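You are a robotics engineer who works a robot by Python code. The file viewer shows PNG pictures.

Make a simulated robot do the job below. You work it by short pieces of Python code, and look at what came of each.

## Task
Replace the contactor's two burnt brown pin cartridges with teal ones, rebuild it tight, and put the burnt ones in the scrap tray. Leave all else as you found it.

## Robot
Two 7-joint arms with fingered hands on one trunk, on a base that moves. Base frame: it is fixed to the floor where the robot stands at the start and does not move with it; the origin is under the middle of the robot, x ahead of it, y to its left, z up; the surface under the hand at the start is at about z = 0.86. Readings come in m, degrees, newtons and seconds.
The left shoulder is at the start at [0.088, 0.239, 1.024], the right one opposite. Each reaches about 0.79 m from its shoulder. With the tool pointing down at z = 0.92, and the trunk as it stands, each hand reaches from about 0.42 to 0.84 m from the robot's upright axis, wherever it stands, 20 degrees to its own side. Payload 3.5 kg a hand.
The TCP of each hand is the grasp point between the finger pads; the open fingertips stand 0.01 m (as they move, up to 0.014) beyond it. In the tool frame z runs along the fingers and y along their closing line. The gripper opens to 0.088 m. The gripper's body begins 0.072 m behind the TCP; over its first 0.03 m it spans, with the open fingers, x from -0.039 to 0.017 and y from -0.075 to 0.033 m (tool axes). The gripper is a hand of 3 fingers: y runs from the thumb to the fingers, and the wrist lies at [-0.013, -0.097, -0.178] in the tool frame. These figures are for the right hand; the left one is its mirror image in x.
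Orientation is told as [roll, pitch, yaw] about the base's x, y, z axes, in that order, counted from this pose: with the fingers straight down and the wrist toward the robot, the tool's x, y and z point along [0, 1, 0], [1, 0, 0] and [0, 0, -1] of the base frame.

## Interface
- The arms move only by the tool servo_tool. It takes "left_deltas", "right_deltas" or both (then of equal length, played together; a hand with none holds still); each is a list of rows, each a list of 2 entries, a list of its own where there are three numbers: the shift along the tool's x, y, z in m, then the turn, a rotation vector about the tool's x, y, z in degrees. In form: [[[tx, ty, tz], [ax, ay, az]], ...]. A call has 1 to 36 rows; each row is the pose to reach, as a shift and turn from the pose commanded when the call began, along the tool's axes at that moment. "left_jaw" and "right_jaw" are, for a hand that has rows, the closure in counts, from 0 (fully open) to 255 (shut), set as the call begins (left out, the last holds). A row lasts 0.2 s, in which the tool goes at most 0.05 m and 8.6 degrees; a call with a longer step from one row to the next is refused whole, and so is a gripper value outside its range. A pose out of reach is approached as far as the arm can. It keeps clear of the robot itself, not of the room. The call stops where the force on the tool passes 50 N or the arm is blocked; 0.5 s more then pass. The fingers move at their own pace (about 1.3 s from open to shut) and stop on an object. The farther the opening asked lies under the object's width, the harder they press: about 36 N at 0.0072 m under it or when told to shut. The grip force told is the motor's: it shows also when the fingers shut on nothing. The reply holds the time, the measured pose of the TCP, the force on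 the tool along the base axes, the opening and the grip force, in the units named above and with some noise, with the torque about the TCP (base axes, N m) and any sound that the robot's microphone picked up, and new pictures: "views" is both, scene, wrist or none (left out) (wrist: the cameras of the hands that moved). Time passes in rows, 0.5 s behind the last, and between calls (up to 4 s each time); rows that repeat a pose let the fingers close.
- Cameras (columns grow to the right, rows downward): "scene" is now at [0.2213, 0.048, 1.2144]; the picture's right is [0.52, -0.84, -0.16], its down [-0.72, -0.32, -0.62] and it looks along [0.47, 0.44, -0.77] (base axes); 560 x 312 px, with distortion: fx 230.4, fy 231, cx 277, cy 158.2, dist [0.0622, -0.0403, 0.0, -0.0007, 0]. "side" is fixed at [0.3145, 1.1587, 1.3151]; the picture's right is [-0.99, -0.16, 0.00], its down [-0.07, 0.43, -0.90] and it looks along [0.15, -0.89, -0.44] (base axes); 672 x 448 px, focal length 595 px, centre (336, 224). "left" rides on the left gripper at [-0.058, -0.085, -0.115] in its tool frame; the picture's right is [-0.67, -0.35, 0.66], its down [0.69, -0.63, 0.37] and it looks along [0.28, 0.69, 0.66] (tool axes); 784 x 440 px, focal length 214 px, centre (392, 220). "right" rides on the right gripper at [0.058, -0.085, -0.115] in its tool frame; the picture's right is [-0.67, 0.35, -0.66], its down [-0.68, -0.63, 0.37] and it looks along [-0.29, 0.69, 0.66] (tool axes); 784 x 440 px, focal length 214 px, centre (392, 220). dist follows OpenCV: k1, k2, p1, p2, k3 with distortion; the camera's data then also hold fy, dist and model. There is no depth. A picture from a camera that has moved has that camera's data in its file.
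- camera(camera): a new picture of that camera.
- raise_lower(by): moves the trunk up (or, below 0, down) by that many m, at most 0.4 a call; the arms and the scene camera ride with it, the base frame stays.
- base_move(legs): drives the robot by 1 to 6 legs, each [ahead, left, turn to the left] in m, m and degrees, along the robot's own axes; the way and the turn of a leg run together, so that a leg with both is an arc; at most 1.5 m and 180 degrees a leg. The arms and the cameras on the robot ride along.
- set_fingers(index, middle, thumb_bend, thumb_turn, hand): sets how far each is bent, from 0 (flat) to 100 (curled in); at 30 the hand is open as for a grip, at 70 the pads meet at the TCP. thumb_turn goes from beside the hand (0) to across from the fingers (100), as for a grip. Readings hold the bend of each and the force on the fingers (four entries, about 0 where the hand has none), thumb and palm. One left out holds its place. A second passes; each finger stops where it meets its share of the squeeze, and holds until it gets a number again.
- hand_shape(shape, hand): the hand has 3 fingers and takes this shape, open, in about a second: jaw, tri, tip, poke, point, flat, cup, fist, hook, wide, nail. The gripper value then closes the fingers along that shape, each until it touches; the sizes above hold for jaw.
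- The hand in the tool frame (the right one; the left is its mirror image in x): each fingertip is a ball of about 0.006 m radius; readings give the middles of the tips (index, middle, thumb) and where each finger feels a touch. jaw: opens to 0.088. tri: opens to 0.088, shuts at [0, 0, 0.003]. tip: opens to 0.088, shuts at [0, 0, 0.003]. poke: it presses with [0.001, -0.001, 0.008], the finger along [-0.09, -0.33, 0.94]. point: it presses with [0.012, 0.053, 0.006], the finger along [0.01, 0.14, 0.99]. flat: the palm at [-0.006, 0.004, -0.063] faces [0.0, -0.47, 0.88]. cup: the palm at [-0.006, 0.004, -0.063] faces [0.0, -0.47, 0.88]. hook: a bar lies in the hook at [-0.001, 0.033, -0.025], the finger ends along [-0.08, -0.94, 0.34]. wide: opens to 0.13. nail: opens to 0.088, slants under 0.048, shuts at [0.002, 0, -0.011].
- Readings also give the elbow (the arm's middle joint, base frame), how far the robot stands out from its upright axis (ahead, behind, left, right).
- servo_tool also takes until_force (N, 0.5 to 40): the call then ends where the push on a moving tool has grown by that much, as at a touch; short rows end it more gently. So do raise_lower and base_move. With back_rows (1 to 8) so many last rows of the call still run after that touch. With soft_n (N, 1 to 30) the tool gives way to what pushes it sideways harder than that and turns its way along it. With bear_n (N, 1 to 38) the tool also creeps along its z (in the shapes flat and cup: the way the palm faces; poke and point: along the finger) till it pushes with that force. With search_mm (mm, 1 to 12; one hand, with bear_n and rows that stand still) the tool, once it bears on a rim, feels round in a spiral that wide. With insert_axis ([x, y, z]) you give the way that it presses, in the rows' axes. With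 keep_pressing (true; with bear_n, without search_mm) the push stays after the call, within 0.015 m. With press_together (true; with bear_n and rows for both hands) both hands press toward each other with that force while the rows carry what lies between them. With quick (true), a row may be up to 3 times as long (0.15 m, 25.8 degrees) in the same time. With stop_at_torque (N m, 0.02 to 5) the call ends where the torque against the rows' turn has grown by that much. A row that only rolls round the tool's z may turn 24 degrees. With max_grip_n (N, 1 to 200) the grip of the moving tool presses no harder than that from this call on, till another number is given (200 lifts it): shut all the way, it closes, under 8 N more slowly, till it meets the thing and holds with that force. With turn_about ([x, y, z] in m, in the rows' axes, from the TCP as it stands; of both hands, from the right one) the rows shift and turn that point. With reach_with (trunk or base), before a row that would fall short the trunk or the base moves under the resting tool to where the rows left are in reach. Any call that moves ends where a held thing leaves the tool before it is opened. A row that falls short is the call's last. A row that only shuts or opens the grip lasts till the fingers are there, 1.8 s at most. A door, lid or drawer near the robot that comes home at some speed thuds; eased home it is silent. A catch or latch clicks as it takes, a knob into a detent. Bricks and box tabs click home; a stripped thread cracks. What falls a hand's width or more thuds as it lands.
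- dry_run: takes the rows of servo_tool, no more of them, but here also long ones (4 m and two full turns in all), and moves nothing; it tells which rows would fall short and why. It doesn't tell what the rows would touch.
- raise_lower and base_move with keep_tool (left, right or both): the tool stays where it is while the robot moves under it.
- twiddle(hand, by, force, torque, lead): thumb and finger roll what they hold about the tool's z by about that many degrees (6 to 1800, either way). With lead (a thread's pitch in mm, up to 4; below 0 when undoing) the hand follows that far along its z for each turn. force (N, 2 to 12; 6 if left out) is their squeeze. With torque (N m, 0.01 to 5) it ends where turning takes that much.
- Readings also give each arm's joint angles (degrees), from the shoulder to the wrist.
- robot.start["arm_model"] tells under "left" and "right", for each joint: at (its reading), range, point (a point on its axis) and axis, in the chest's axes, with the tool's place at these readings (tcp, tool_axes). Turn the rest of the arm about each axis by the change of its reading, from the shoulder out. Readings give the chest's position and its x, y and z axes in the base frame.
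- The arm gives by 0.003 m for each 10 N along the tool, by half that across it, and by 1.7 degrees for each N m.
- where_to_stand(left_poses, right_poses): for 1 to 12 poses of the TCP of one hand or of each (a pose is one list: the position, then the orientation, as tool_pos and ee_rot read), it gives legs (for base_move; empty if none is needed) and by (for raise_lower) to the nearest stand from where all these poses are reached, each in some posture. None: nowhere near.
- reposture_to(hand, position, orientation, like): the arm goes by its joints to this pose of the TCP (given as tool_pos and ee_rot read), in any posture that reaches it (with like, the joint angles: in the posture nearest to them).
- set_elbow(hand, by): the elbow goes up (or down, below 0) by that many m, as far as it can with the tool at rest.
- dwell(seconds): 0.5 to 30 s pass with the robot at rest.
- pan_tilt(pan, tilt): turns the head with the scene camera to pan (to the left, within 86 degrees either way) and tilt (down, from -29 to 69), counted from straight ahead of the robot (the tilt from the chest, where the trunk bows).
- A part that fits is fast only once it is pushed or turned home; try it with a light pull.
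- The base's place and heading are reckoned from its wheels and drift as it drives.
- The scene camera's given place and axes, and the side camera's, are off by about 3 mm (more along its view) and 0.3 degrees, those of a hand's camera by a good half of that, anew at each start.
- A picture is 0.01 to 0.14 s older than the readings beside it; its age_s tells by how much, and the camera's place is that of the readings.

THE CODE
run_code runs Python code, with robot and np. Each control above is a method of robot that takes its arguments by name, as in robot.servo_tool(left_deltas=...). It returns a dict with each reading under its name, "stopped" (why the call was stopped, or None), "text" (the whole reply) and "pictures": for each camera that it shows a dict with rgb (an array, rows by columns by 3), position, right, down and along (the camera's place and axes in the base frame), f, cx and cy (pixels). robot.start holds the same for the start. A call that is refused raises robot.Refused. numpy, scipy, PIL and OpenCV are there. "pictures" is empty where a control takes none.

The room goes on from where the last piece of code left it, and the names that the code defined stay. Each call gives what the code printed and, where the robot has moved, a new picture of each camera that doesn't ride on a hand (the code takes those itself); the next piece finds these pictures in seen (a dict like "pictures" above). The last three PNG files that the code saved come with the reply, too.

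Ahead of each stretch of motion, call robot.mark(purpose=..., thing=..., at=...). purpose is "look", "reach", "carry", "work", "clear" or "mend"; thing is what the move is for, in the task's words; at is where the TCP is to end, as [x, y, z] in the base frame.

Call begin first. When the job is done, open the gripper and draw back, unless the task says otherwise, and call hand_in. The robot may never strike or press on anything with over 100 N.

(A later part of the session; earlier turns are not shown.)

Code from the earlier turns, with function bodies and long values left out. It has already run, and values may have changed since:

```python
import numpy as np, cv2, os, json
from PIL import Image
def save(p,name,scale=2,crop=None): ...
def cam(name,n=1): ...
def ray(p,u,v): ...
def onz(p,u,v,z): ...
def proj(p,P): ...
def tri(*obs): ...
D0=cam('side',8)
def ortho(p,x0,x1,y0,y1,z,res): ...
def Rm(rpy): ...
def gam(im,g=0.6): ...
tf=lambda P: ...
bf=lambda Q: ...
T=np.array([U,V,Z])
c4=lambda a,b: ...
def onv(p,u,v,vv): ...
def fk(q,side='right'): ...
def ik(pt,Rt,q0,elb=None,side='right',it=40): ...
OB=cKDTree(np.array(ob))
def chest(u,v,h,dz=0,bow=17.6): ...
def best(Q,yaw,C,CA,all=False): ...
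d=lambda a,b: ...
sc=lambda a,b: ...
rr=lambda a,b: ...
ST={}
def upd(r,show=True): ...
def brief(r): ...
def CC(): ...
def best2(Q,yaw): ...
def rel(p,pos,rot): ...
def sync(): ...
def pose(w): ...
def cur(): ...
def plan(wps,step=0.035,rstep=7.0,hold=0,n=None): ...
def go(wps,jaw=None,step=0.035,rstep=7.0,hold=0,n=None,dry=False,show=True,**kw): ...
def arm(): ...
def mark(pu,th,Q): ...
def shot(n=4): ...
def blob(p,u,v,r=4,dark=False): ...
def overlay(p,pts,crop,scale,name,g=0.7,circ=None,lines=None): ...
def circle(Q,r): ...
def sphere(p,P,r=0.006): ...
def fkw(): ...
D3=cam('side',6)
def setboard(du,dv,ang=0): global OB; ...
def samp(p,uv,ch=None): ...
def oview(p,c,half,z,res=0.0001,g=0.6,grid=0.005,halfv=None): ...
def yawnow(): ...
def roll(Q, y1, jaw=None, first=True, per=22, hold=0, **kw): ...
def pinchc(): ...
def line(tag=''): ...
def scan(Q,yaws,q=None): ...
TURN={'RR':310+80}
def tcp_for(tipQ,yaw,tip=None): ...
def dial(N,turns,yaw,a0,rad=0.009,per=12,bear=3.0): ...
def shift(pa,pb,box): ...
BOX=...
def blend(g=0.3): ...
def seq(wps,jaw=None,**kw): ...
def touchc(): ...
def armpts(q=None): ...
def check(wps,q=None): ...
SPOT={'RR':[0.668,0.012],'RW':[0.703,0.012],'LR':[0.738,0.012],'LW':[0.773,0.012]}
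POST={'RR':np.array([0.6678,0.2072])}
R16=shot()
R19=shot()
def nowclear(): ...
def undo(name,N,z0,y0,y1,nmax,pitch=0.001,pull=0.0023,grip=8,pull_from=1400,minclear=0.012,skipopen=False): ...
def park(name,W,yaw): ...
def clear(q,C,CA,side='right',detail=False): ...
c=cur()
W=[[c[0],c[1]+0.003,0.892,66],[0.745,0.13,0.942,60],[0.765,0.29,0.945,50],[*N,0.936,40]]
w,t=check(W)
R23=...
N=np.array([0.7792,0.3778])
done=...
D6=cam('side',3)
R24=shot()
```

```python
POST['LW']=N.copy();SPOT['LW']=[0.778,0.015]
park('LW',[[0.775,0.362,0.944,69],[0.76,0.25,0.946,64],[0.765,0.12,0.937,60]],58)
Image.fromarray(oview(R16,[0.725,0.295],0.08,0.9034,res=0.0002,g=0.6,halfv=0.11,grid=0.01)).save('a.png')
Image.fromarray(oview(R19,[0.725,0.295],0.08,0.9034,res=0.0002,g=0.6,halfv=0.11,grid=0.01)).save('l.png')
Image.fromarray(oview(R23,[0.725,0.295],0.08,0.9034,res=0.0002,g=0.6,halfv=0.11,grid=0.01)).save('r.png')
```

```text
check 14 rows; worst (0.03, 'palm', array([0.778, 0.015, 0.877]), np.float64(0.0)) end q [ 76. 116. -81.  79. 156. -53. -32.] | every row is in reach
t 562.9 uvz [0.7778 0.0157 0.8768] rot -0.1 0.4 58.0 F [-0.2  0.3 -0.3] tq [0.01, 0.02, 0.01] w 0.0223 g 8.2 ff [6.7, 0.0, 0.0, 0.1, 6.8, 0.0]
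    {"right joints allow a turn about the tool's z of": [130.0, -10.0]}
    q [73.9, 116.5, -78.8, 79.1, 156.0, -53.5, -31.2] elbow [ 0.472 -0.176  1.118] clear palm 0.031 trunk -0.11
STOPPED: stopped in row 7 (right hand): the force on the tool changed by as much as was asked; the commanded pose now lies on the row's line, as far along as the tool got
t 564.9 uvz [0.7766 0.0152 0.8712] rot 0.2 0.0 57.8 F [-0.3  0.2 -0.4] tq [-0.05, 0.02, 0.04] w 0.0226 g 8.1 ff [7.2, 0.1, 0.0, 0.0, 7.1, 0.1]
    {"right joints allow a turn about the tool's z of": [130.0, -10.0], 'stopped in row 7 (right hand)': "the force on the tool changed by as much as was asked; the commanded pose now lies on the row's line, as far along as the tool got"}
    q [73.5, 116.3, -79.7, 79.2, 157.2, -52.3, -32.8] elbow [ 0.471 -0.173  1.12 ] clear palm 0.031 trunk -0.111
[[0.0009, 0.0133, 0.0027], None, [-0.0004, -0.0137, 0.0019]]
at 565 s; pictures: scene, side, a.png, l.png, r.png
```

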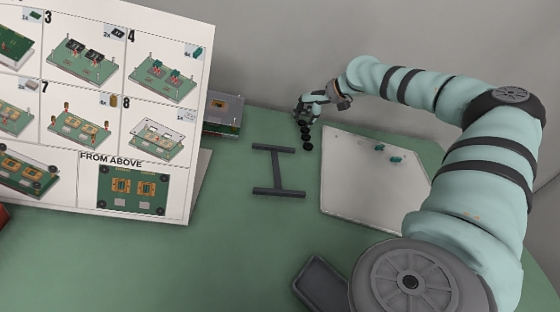

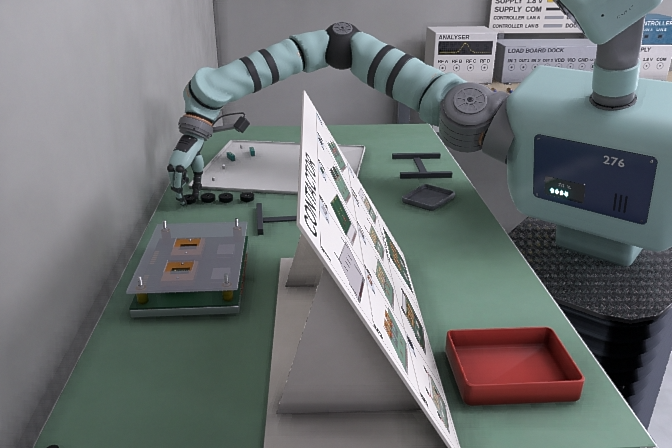

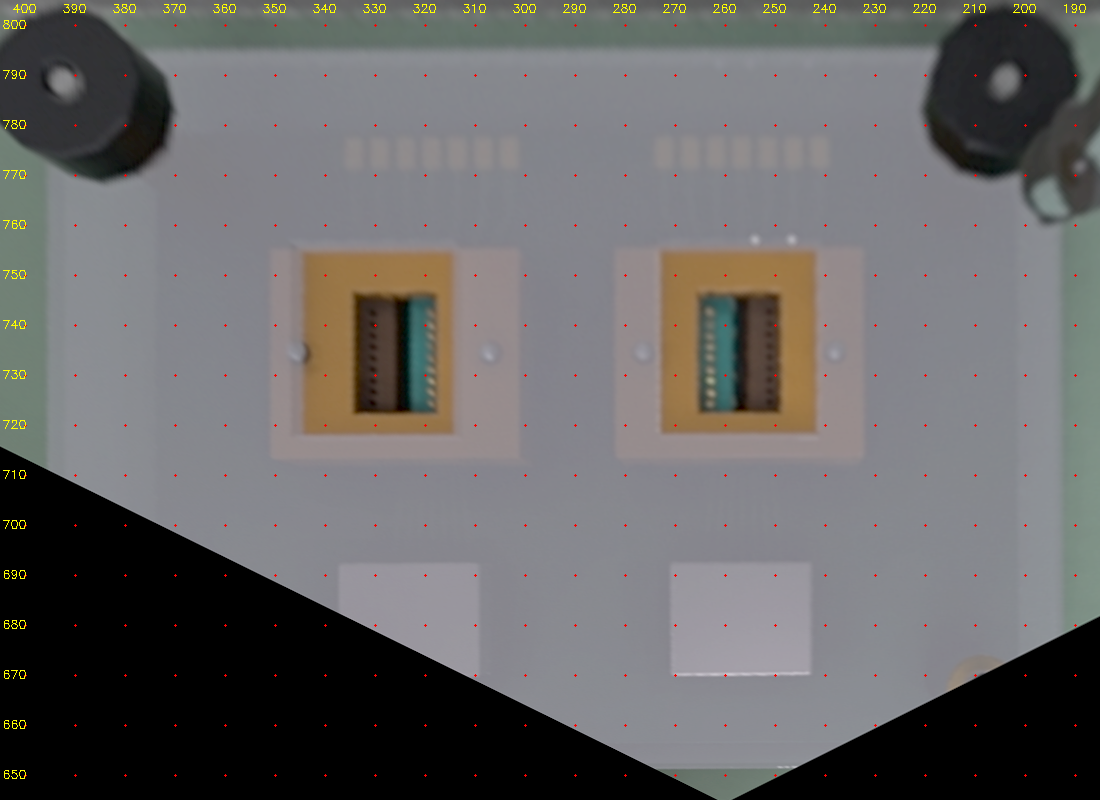

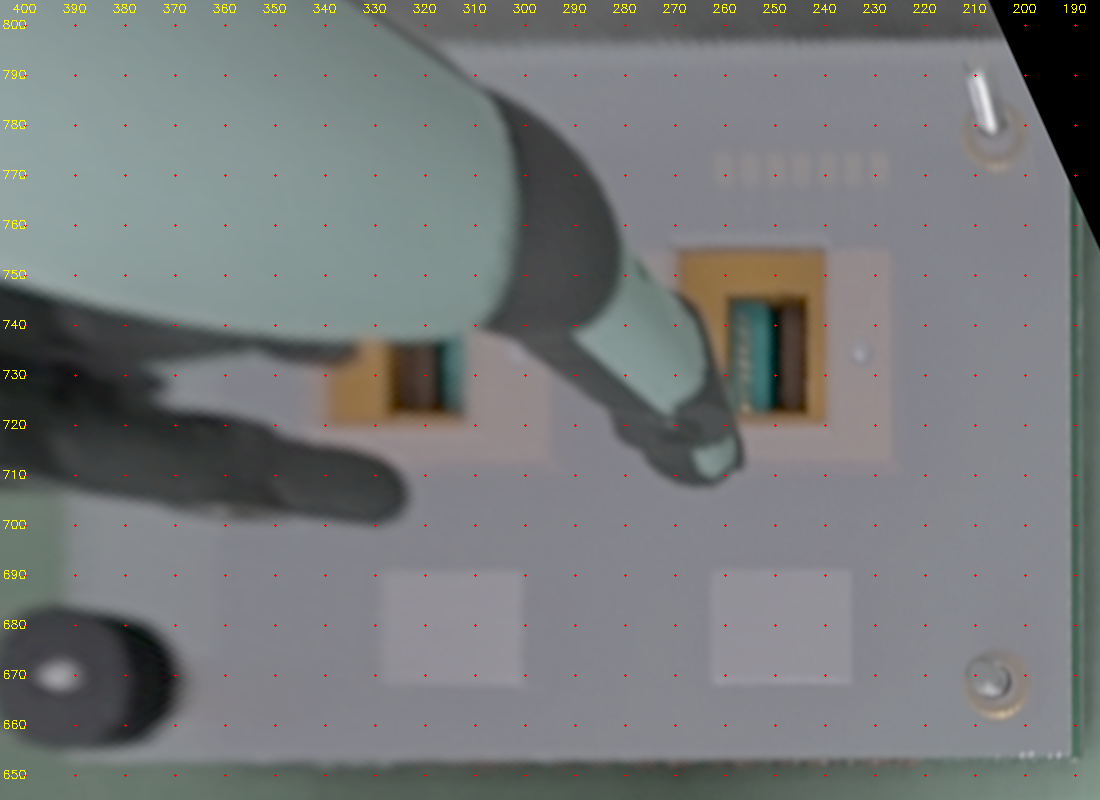

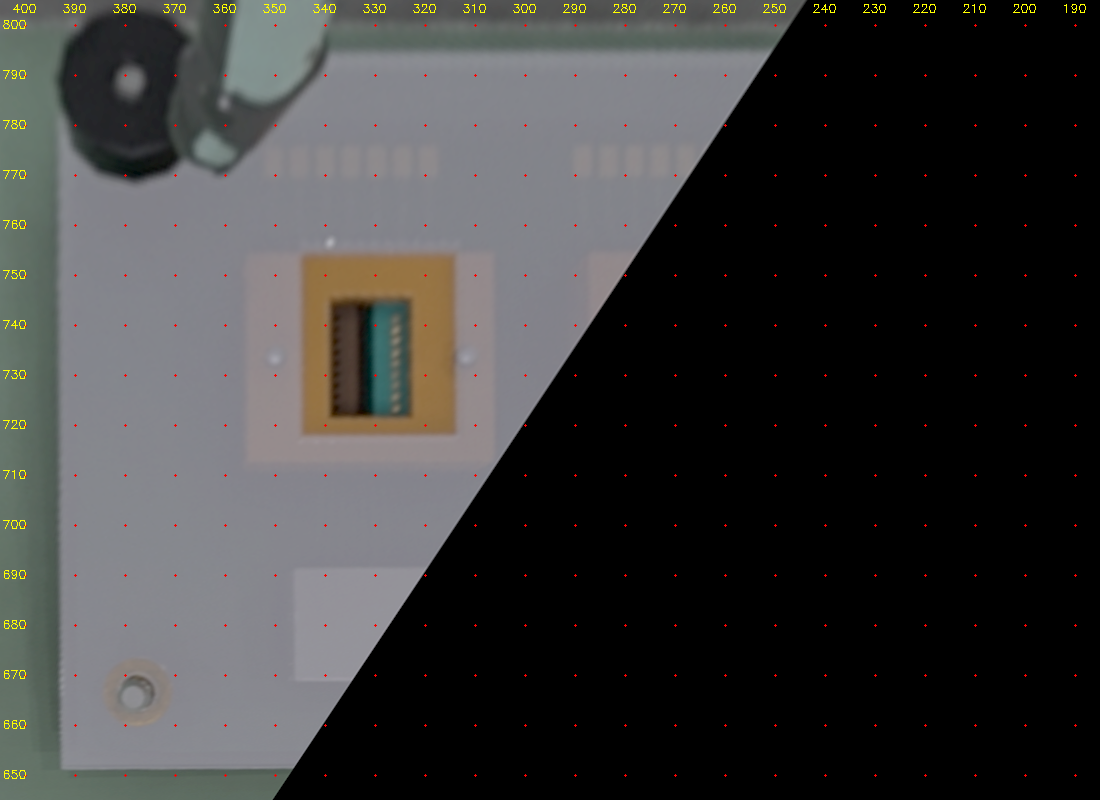

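```python
c=cur()
mark('clear','fourth thumb nut',[c[0],c[1],0.90])
seq([None],jaw=148)
W=[[c[0],c[1]+0.003,0.895,58],[0.755,0.10,0.94,68]]
go(W,show=False)
GC=np.array([0.7315,0.293])
mark('reach','the cover',[*GC,0.906])
upd(robot.hand_shape(shape='jaw',hand='right'),False)
W=[[0.738,0.22,0.945,84],[*GC,0.925,90]]
w,t=check(W)
go(W,jaw=108);blend(0.5);print(ST['right_fingertips'])
R25=shot()
Rt=Rm(R25['tr']);tips=[R25['tp']+Rt@t for t in R25['tips']]
print(tf(np.array(tips)))
Image.fromarray(oview(R25,[0.725,0.295],0.08,0.9034,res=0.0002,g=0.6,halfv=0.11,grid=0.01)).save('r.png')
D6=cam('side',3);save(D6,'a.png',7,(120,190,260,320))
```

```text
check 8 rows; worst (0.048, 'disc', array([0.731, 0.293, 0.925]), np.float64(0.0)) end q [ 91.  79. -61.  64. 139. -81. -16.] | every row is in reach
t 571.1 uvz [0.7303 0.2936 0.9231] rot 0.2 0.3 90.2 F [0.  0.2 1. ] tq [-0.04, -0.03, 0.02] w 0.0506 g 0.0 ff [0.0, 0.1, 0.0, 0.1, 0.0, 0.1]
    {"right joints allow a turn about the tool's z of": [160.0, -30.0]}
    q [91.5, 80.2, -62.4, 65.3, 139.5, -80.5, -15.8] elbow [ 0.554 -0.02   1.065] clear disc 0.05 trunk -0.111
[[0.0055, 0.0309, 0.0028], [-0.008, 0.0319, 0.0026], [0.0, -0.0316, 0.0036]]
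[[0.7247 0.3244 0.9202]
 [0.7381 0.3255 0.9203]
 [0.7304 0.2619 0.9197]]
at 571 s; pictures: scene, side, r.png, a.png
```

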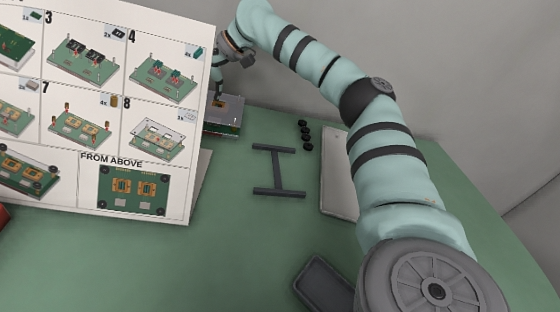

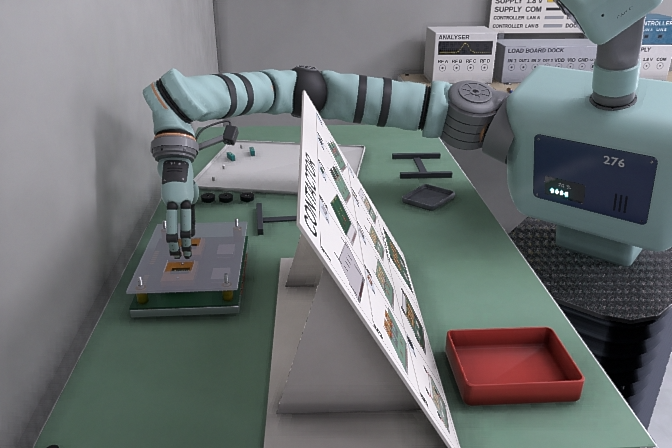

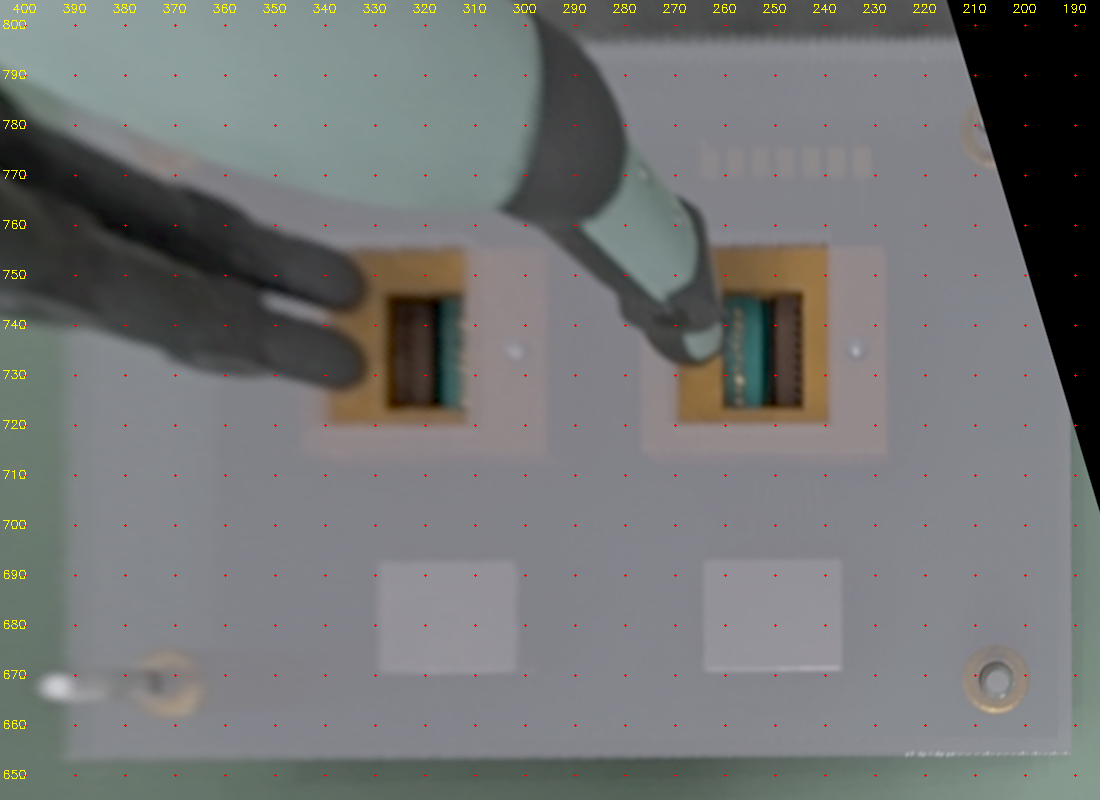

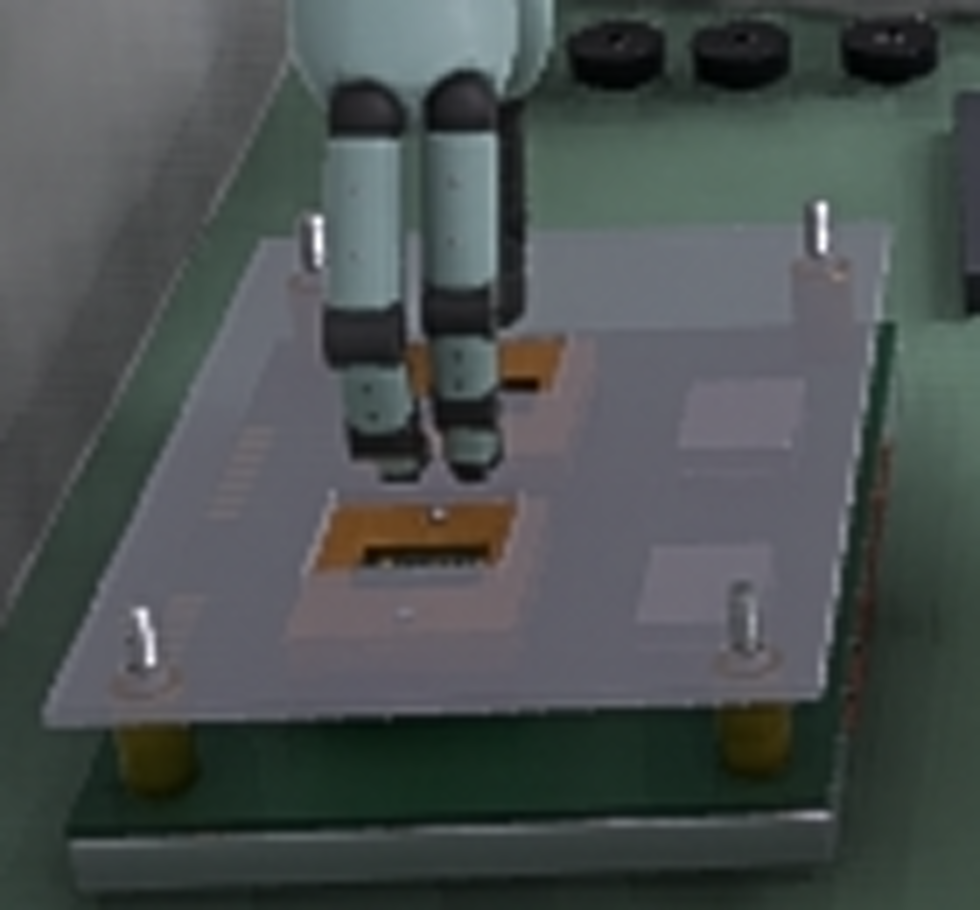

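```python
GC=np.array([0.7326,0.2928])
go([*GC,0.912,90],step=0.006,show=False);blend();line()
r=go([*GC,0.902,90],n=9,until_force=2.5);print(ST.get('right_touch'),ST['right_fingertips'])
R26=shot();save(gam(R26['rgb']),'r.png',7,(315,205,455,325))
D6=cam('side',3);save(D6,'a.png',10,(150,220,220,300))
```

```text
t 572.4 [0.7326 0.2922 0.9097] [0.1, 0.3] 90.2 F [ 0.2 -0.5 -0.5] tz 0.0 w 0.0506 g 0.1 pc [0.7298 0.2919 0.9065]
t 574.6 uvz [0.7329 0.2923 0.9023] rot 0.1 0.3 90.2 F [ 0.3 -1.9  0. ] tq [-0.01, -0.04, -0.02] w 0.0505 g 0.0 ff [0.2, 0.0, 0.0, 0.1, 0.1, 0.0]
    {"right joints allow a turn about the tool's z of": [160.0, -30.0]}
    q [88.8, 79.9, -61.9, 65.5, 138.7, -77.9, -17.9] elbow [ 0.553 -0.021  1.058] clear disc 0.047 trunk -0.111
[[0.0009, 0.0133, 0.0027], None, [-0.0004, -0.0137, 0.0019]] [[0.0055, 0.0309, 0.0028], [-0.008, 0.0319, 0.0026], [0.0, -0.0316, 0.0036]]
at 575 s; pictures: scene, side, r.png, a.png
```

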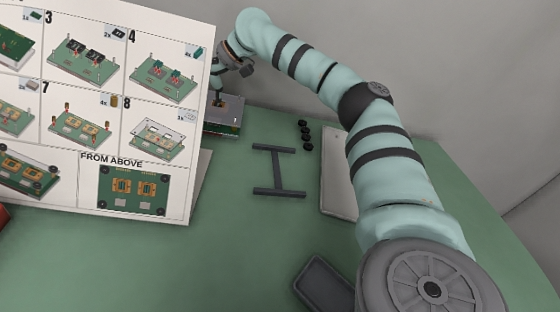

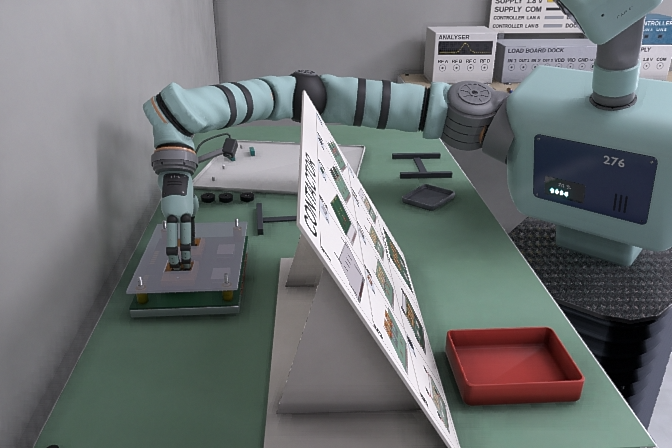

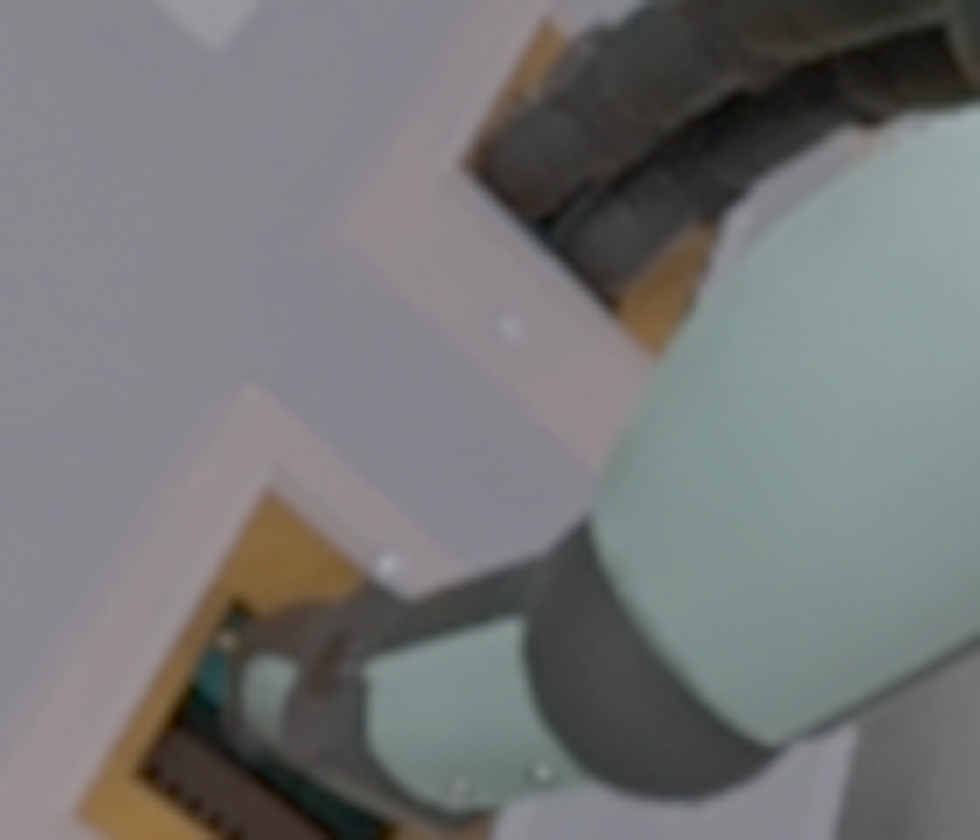

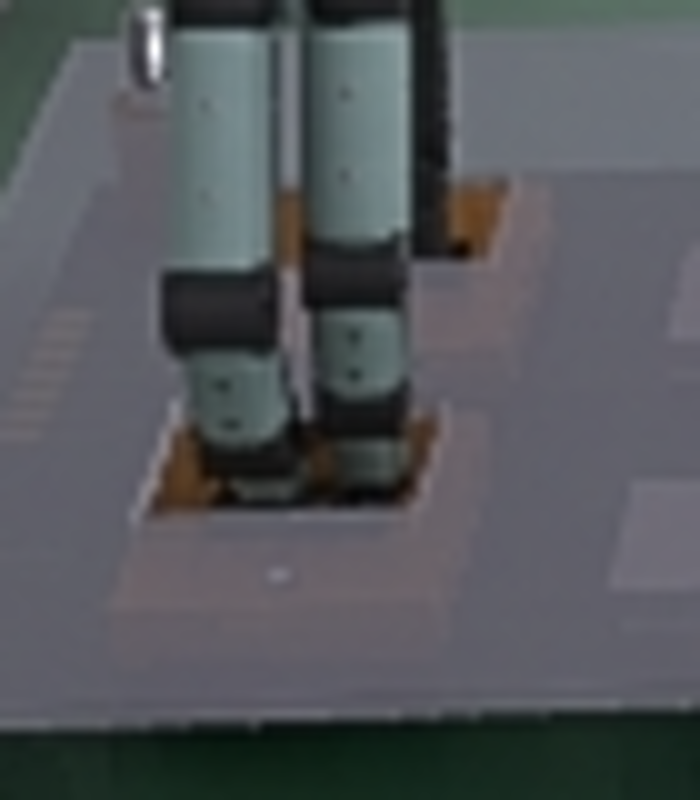

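```python
def upd(r,show=True):
    for k in ('right_touch','right_mean force'): ST.pop(k,None)
    for k,v in r.items():
        if k not in('pictures',): ST[k]=v
    if show: brief(r)
    return r
seq([[*GC,0.9035,90]]*2,jaw=255,max_grip_n=12);line();print(ST.get('right_touch'),ST['right_fingertips'],ST['right_finger forces'])
R27=shot()
mark('carry','the cover',[*GC,0.93])
r=go([*GC,0.912,90],n=6,hold=2,until_force=5);print(ST.get('right_mean force'),ST.get('right_touch'))
R28=shot();save(gam(R28['rgb']),'r.png',2)
D6=cam('side',3);save(D6,'a.png',7,(120,190,260,320))
```

```text
t 575.5 [0.7316 0.2942 0.9037] [0.1, 0.3] 90.2 F [0.4 1.7 0.8] tz -0.02 w 0.0378 g 5.4 pc [0.7293 0.295  0.9004]
[[0.0068, 0.0244, 0.0087], [-0.0107, 0.0257, 0.0101], [-0.0003, -0.0195, 0.0021]] [[0.005, 0.0255, 0.0031], [-0.0082, 0.0269, 0.0042], [-0.0004, -0.0239, 0.0035]] [2.4, 0.5, 0.0, 0.1, 0.8, 0.1]
t 577.3 uvz [0.7332 0.2914 0.9124] rot 0.1 0.3 90.2 F [-0.4 -0.8 -1.1] tq [-0.02, -0.02, 0.01] w 0.0335 g 11.8 ff [7.3, 3.2, 0.0, 0.0, 10.5, 0.1]
    {"right joints allow a turn about the tool's z of": [160.0, -30.0]}
    q [89.9, 80.0, -61.7, 65.2, 139.1, -79.4, -17.0] elbow [ 0.553 -0.022  1.058] clear disc 0.048 trunk -0.111
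[0.3, 0.23, -1.45] [[0.0049, 0.0204, 0.0035], [-0.0093, 0.02, 0.0028], [0.0002, -0.02, 0.003]]
at 577 s; pictures: scene, side, r.png, a.png
```

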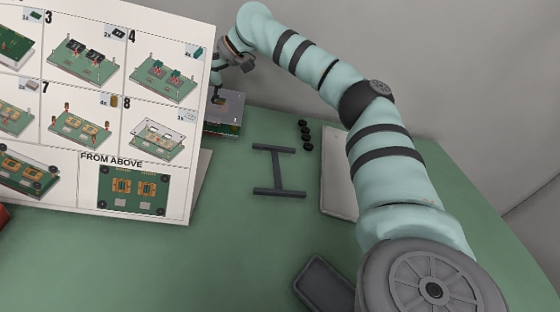

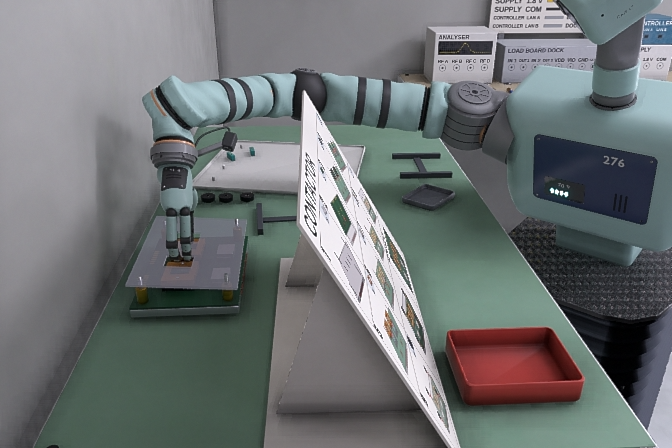

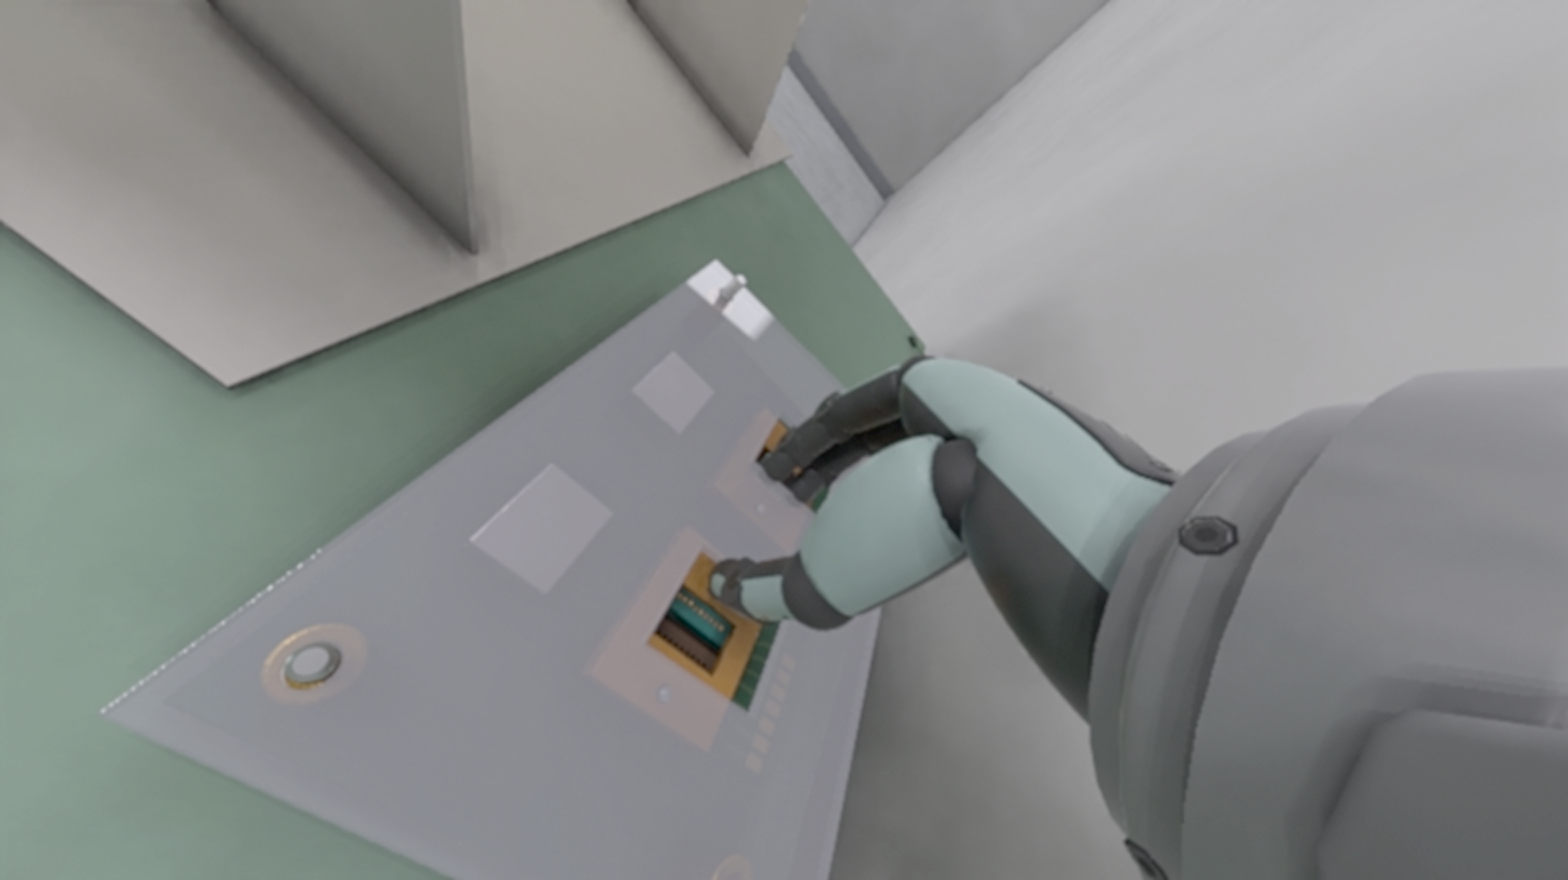

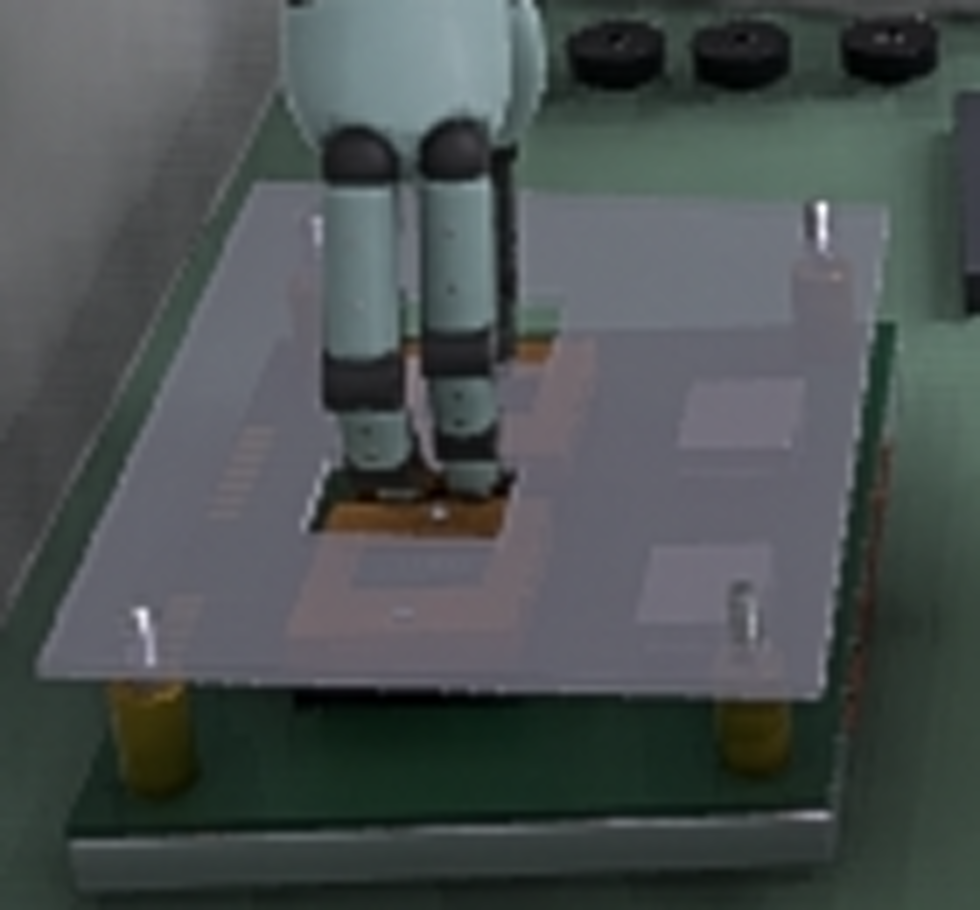

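```python
D7=cam('side',4)
print(shift(D6,D7,(122,280,140,291)),shift(D6,D7,(228,284,243,292)))
def onu(p,u,v,vv): return tf(onv(p,u,v,vv))
print('now  wall',onu(D6,120+37/7,190+662/7,0.393),'front',onu(D6,120+825/7,190+685/7,0.393))
print('flat wall',onu(D6,120+45/7,190+710/7,0.393),'front',onu(D6,120+825/7,190+690/7,0.393))
print('far now wall',onu(D6,120+255/7,190+183/7,0.192),'front',onu(D6,120+888/7,190+207/7,0.192))
print('far flat wall',onu(D6,120+262/7,190+238/7,0.192),'front',onu(D6,120+892/7,190+224/7,0.192))
print(ST['right_fingertips'])
save(D7,'a.png',7,(120,190,260,320))
```

```text
[-0.05  0.06] [ 0.02 -0.01]
now  wall [0.7939 0.393  0.9114] front [0.6511 0.393  0.9011]
flat wall [0.7941 0.393  0.901 ] front [0.6512 0.393  0.9   ]
far now wall [0.7961 0.192  0.9143] front [0.6543 0.192  0.9042]
far flat wall [0.7963 0.192  0.9004] front [0.6537 0.192  0.8999]
[[0.0048, 0.0229, 0.0028], [-0.0101, 0.0238, 0.0029], [-0.0003, -0.023, 0.0021]]
at 577 s; pictures: a.png
```

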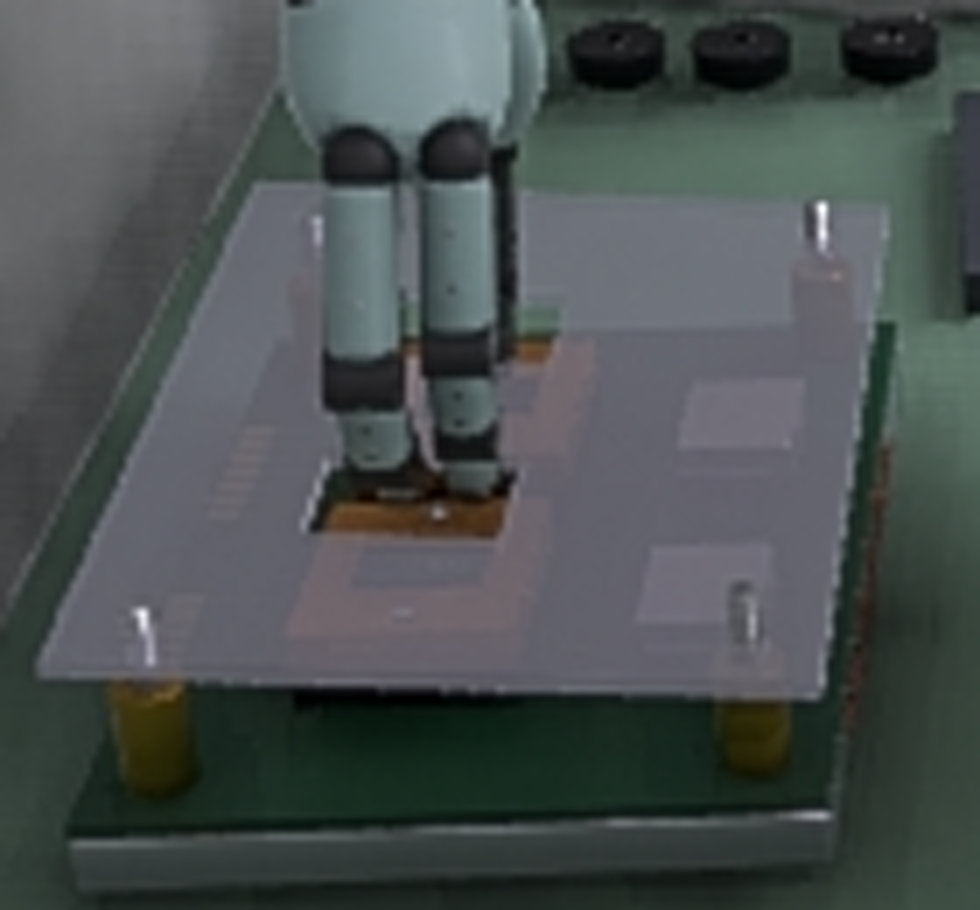

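```python
r=go([[*GC,0.915,90,0.8,4.0],[*GC,0.924,90,0.8,4.0]],n=8,hold=2,until_force=5);print(ST.get('right_mean force'),ST.get('right_touch'))
D6=cam('side',3);save(D6,'a.png',7,(120,180,260,320))
```

```text
t 579.5 uvz [0.7335 0.2926 0.9236] rot 3.7 -0.7 90.2 F [-1.1 -0.2 -1. ] tq [-0.01, 0.0, 0.02] w 0.0342 g 12.3 ff [7.3, 3.6, 0.1, 0.0, 10.9, 0.1]
    {"right joints allow a turn about the tool's z of": [160.0, -30.0]}
    q [91.1, 78.4, -60.9, 60.3, 143.6, -84.4, -16.3] elbow [ 0.553 -0.011  1.059] clear disc 0.036 trunk -0.111
[0.09, -0.04, -1.13] [[0.0054, 0.0199, 0.0037], [-0.0102, 0.02, 0.0033], [-0.0002, -0.0196, 0.0019]]
at 580 s; pictures: scene, side, a.png
```

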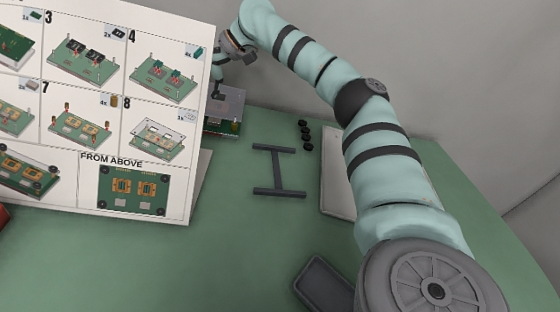

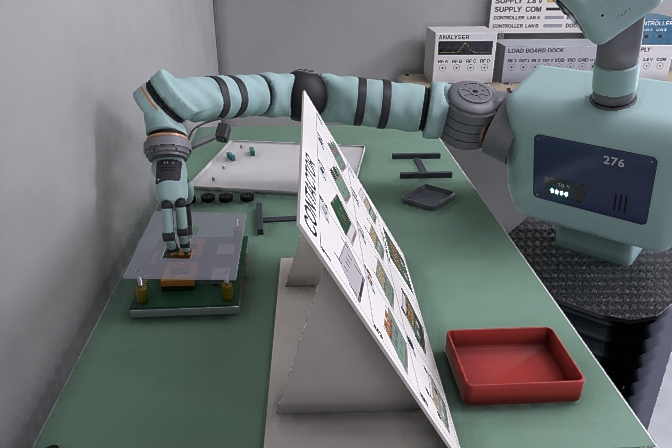

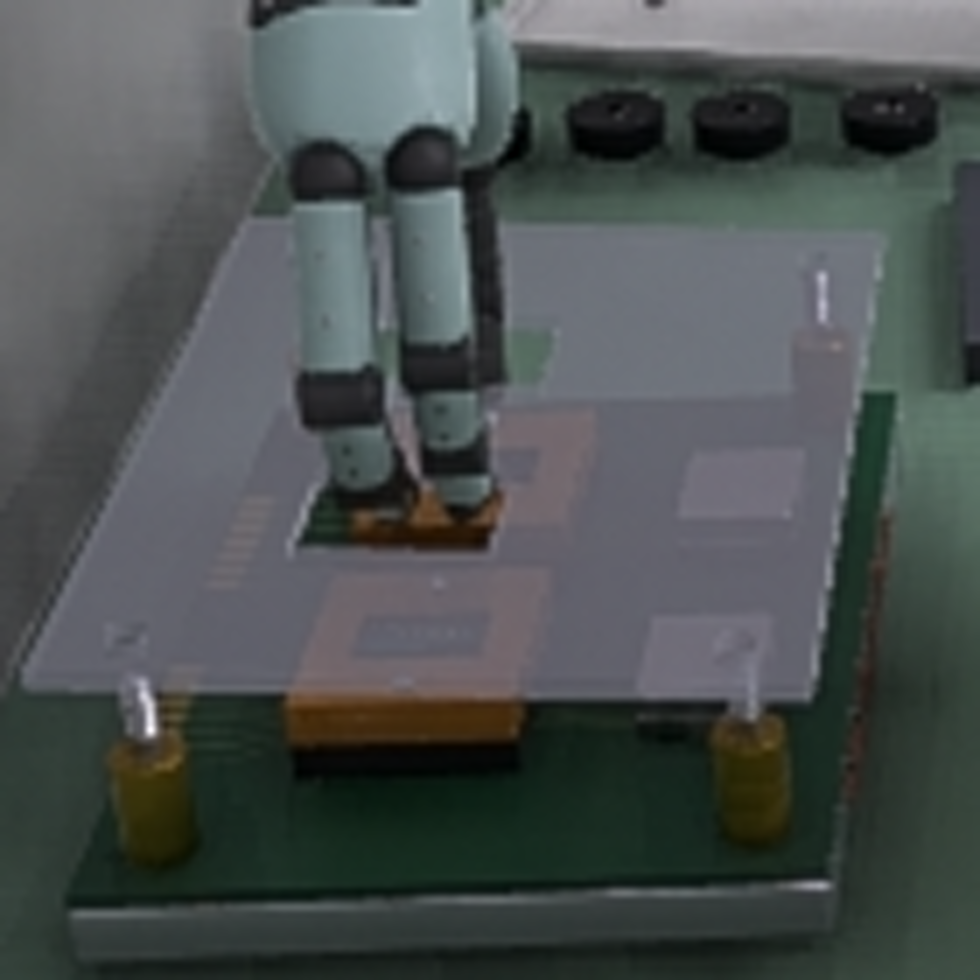

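```python
def lean(yaw,l,l2=0):
    a=np.radians(yaw);return [yaw,l*np.cos(a)+l2*np.sin(a),l*np.sin(a)-l2*np.cos(a)]
CR=np.array([0.579,0.095])
W=[[0.7326,0.285,0.942,*lean(90,4,0.8)],[0.705,0.16,0.944,*lean(82,4,0.8)],[0.61,0.10,0.938,*lean(69,4,0.8)],[*CR,0.915,*lean(65,4,0.8)],[*CR,0.886,*lean(65,4,0.8)]]
w,t=check(W)
mark('carry','the cover',[*CR,0.873])
if w>0.02 and t.startswith('every'):
    go(W,step=0.025,rstep=5);blend(0.5);print(ST.get('right_touch'))
    R29=shot();save(gam(R29['rgb']),'r.png',2)
    D6=cam('side',3);save(D6,'a.png',5,(120,120,330,320))
```

```text
check 12 rows; worst (0.034, 'disc', array([0.733, 0.286, 0.942]), np.float64(0.0)) end q [ 70. 136. -71. 128. 139. -33. -12.] | every row is in reach
t 583.3 uvz [0.5811 0.0952 0.8858] rot 4.1 -0.8 65.0 F [-1.4  0.1 -1.3] tq [0.02, -0.01, -0.02] w 0.0334 g 11.9 ff [7.4, 3.1, 0.0, 0.0, 10.5, 0.0]
    {"right joints allow a turn about the tool's z of": [20.0, -50.0]}
    q [72.4, 136.6, -73.1, 128.2, 138.5, -34.3, -11.5] elbow [ 0.389 -0.212  1.173] clear upper 0.089 trunk -0.111
[[0.0051, 0.0203, 0.0024], [-0.0084, 0.0201, 0.0032], [-0.0002, -0.0194, 0.002]]
at 583 s; pictures: scene, side, r.png, a.png
```

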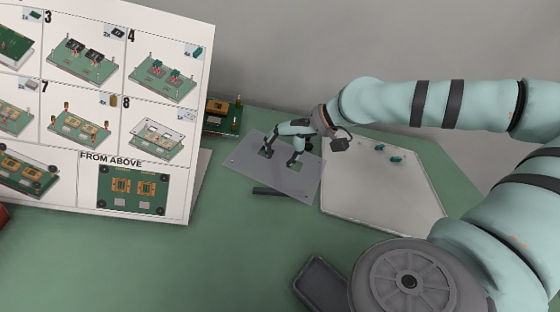

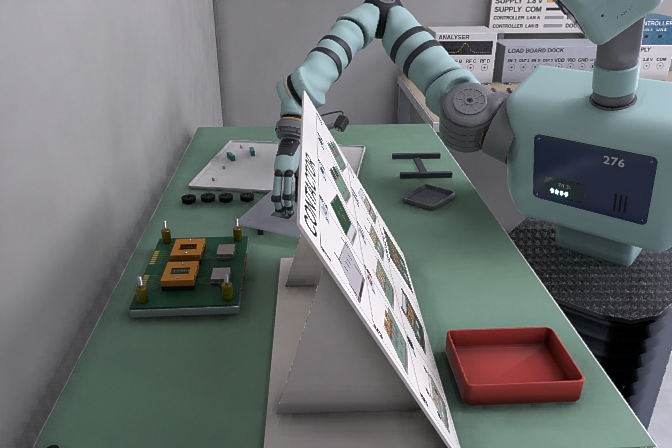

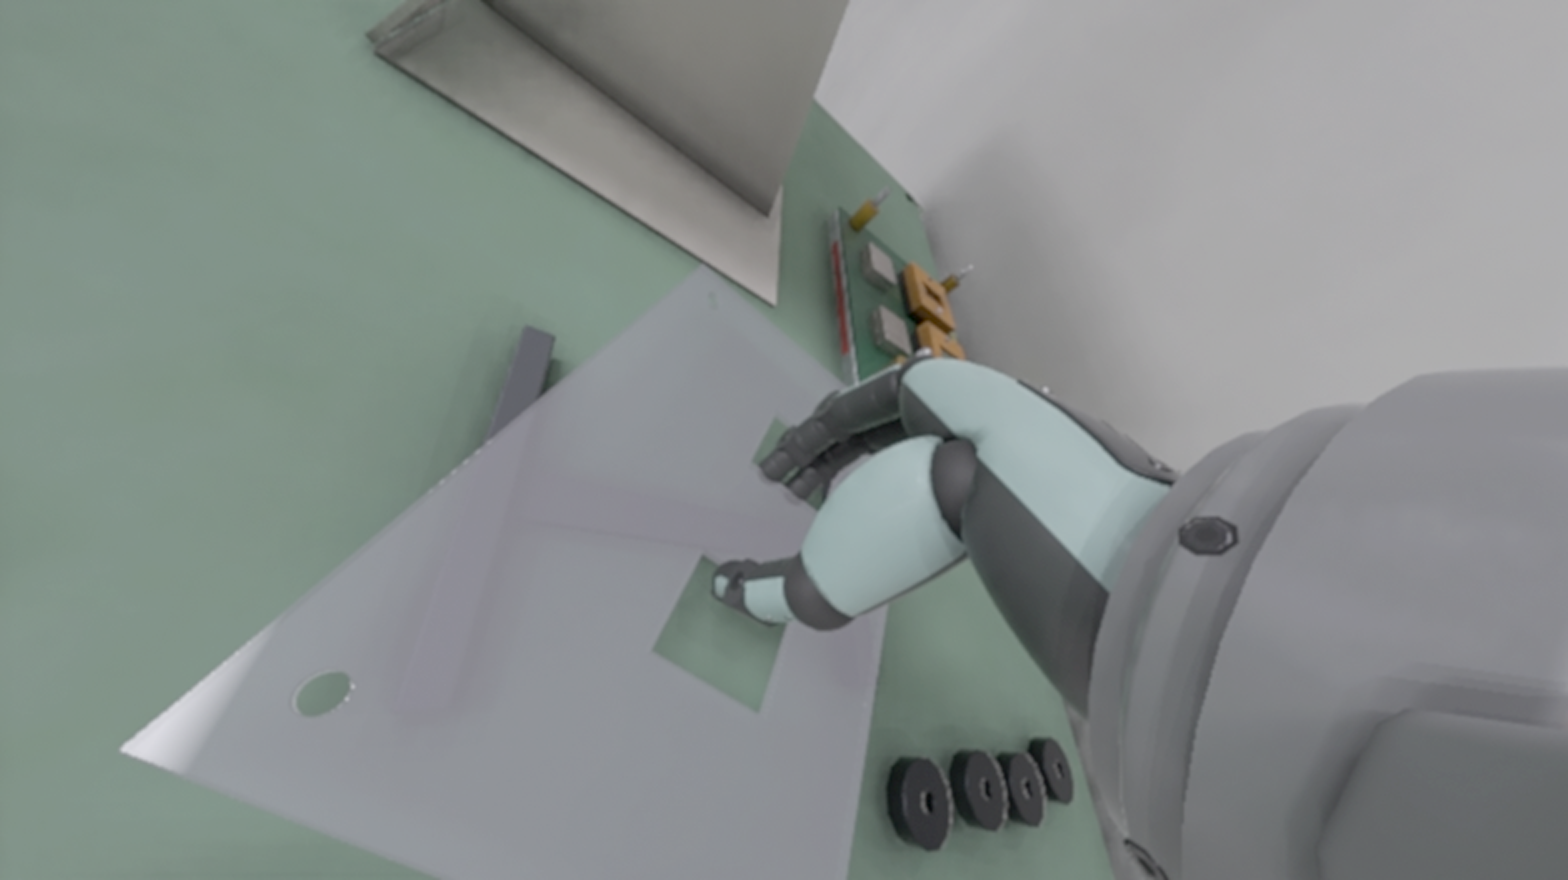

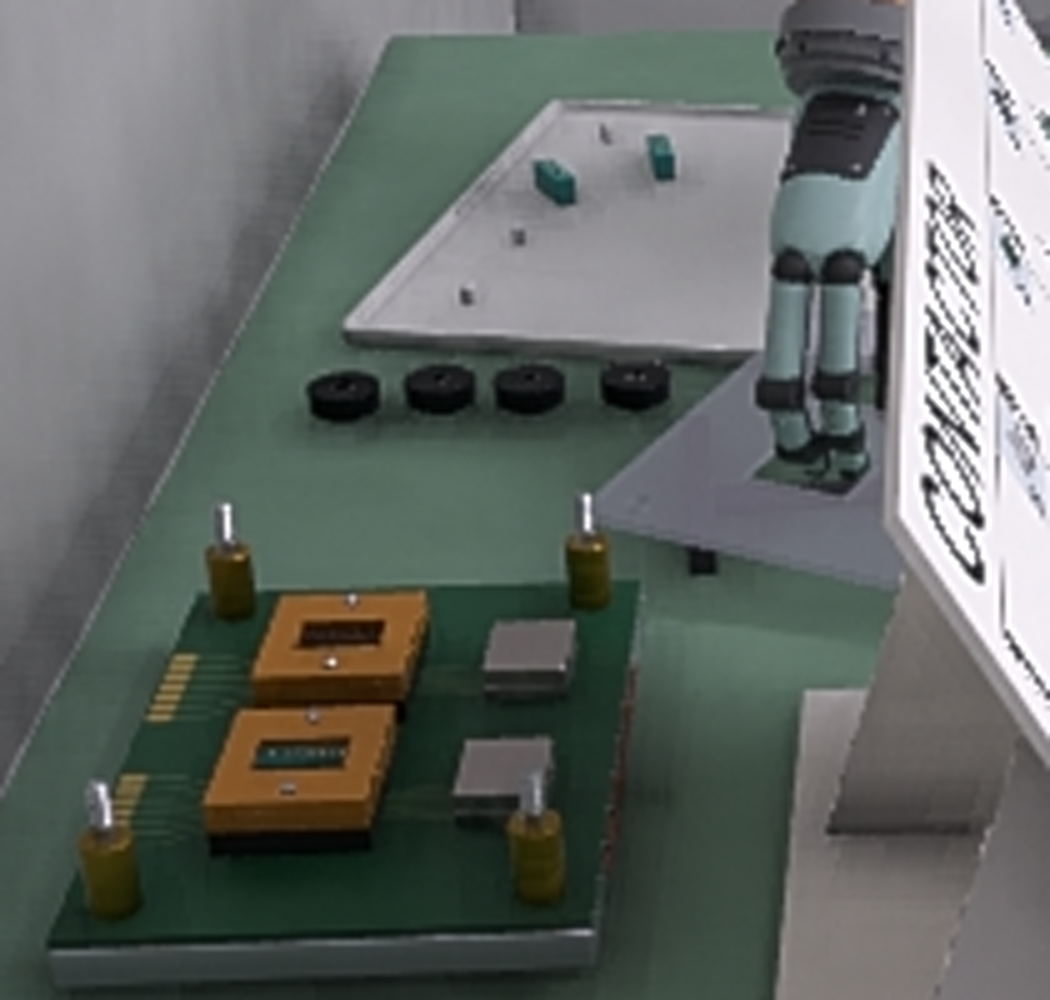

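```python
r=go([[*CR,0.878,*lean(65,3,0.5)],[*CR,0.870,*lean(65,1.5,0.3)]],n=12,until_force=3);print(ST.get('right_touch'))
R30=shot();S6=cam('scene',3);save(gam(S6['rgb']),'a.png',8,(205,95,355,225))
Image.fromarray(oview(R30,[0.57,0.1],0.13,0.873,res=0.0003,g=0.6,grid=0.01)).save('r.png')
```

```text
STOPPED: stopped in row 9 (right hand): the force on the tool changed by as much as was asked; the commanded pose now lies on the row's line, as far along as the tool got
t 585.6 uvz [0.5787 0.0949 0.8765] rot 2.4 -0.4 65.0 F [-0.2 -0.8  0.2] tq [0.01, -0.04, 0.01] w 0.0329 g 11.5 ff [7.9, 2.9, 0.1, 0.0, 10.7, 0.1]
    {"right joints allow a turn about the tool's z of": [20.0, -50.0], 'stopped in row 9 (right hand)': "the force on the tool changed by as much as was asked; the commanded pose now lies on the row's line, as far along as the tool got"}
    q [69.8, 136.4, -72.2, 129.7, 133.9, -31.1, -9.8] elbow [ 0.392 -0.209  1.177] clear upper 0.089 trunk -0.111
[[0.0051, 0.0194, 0.0028], [-0.0091, 0.0205, 0.0047], [0.0, -0.0198, 0.003]]
at 586 s; pictures: scene, side, a.png, r.png
```

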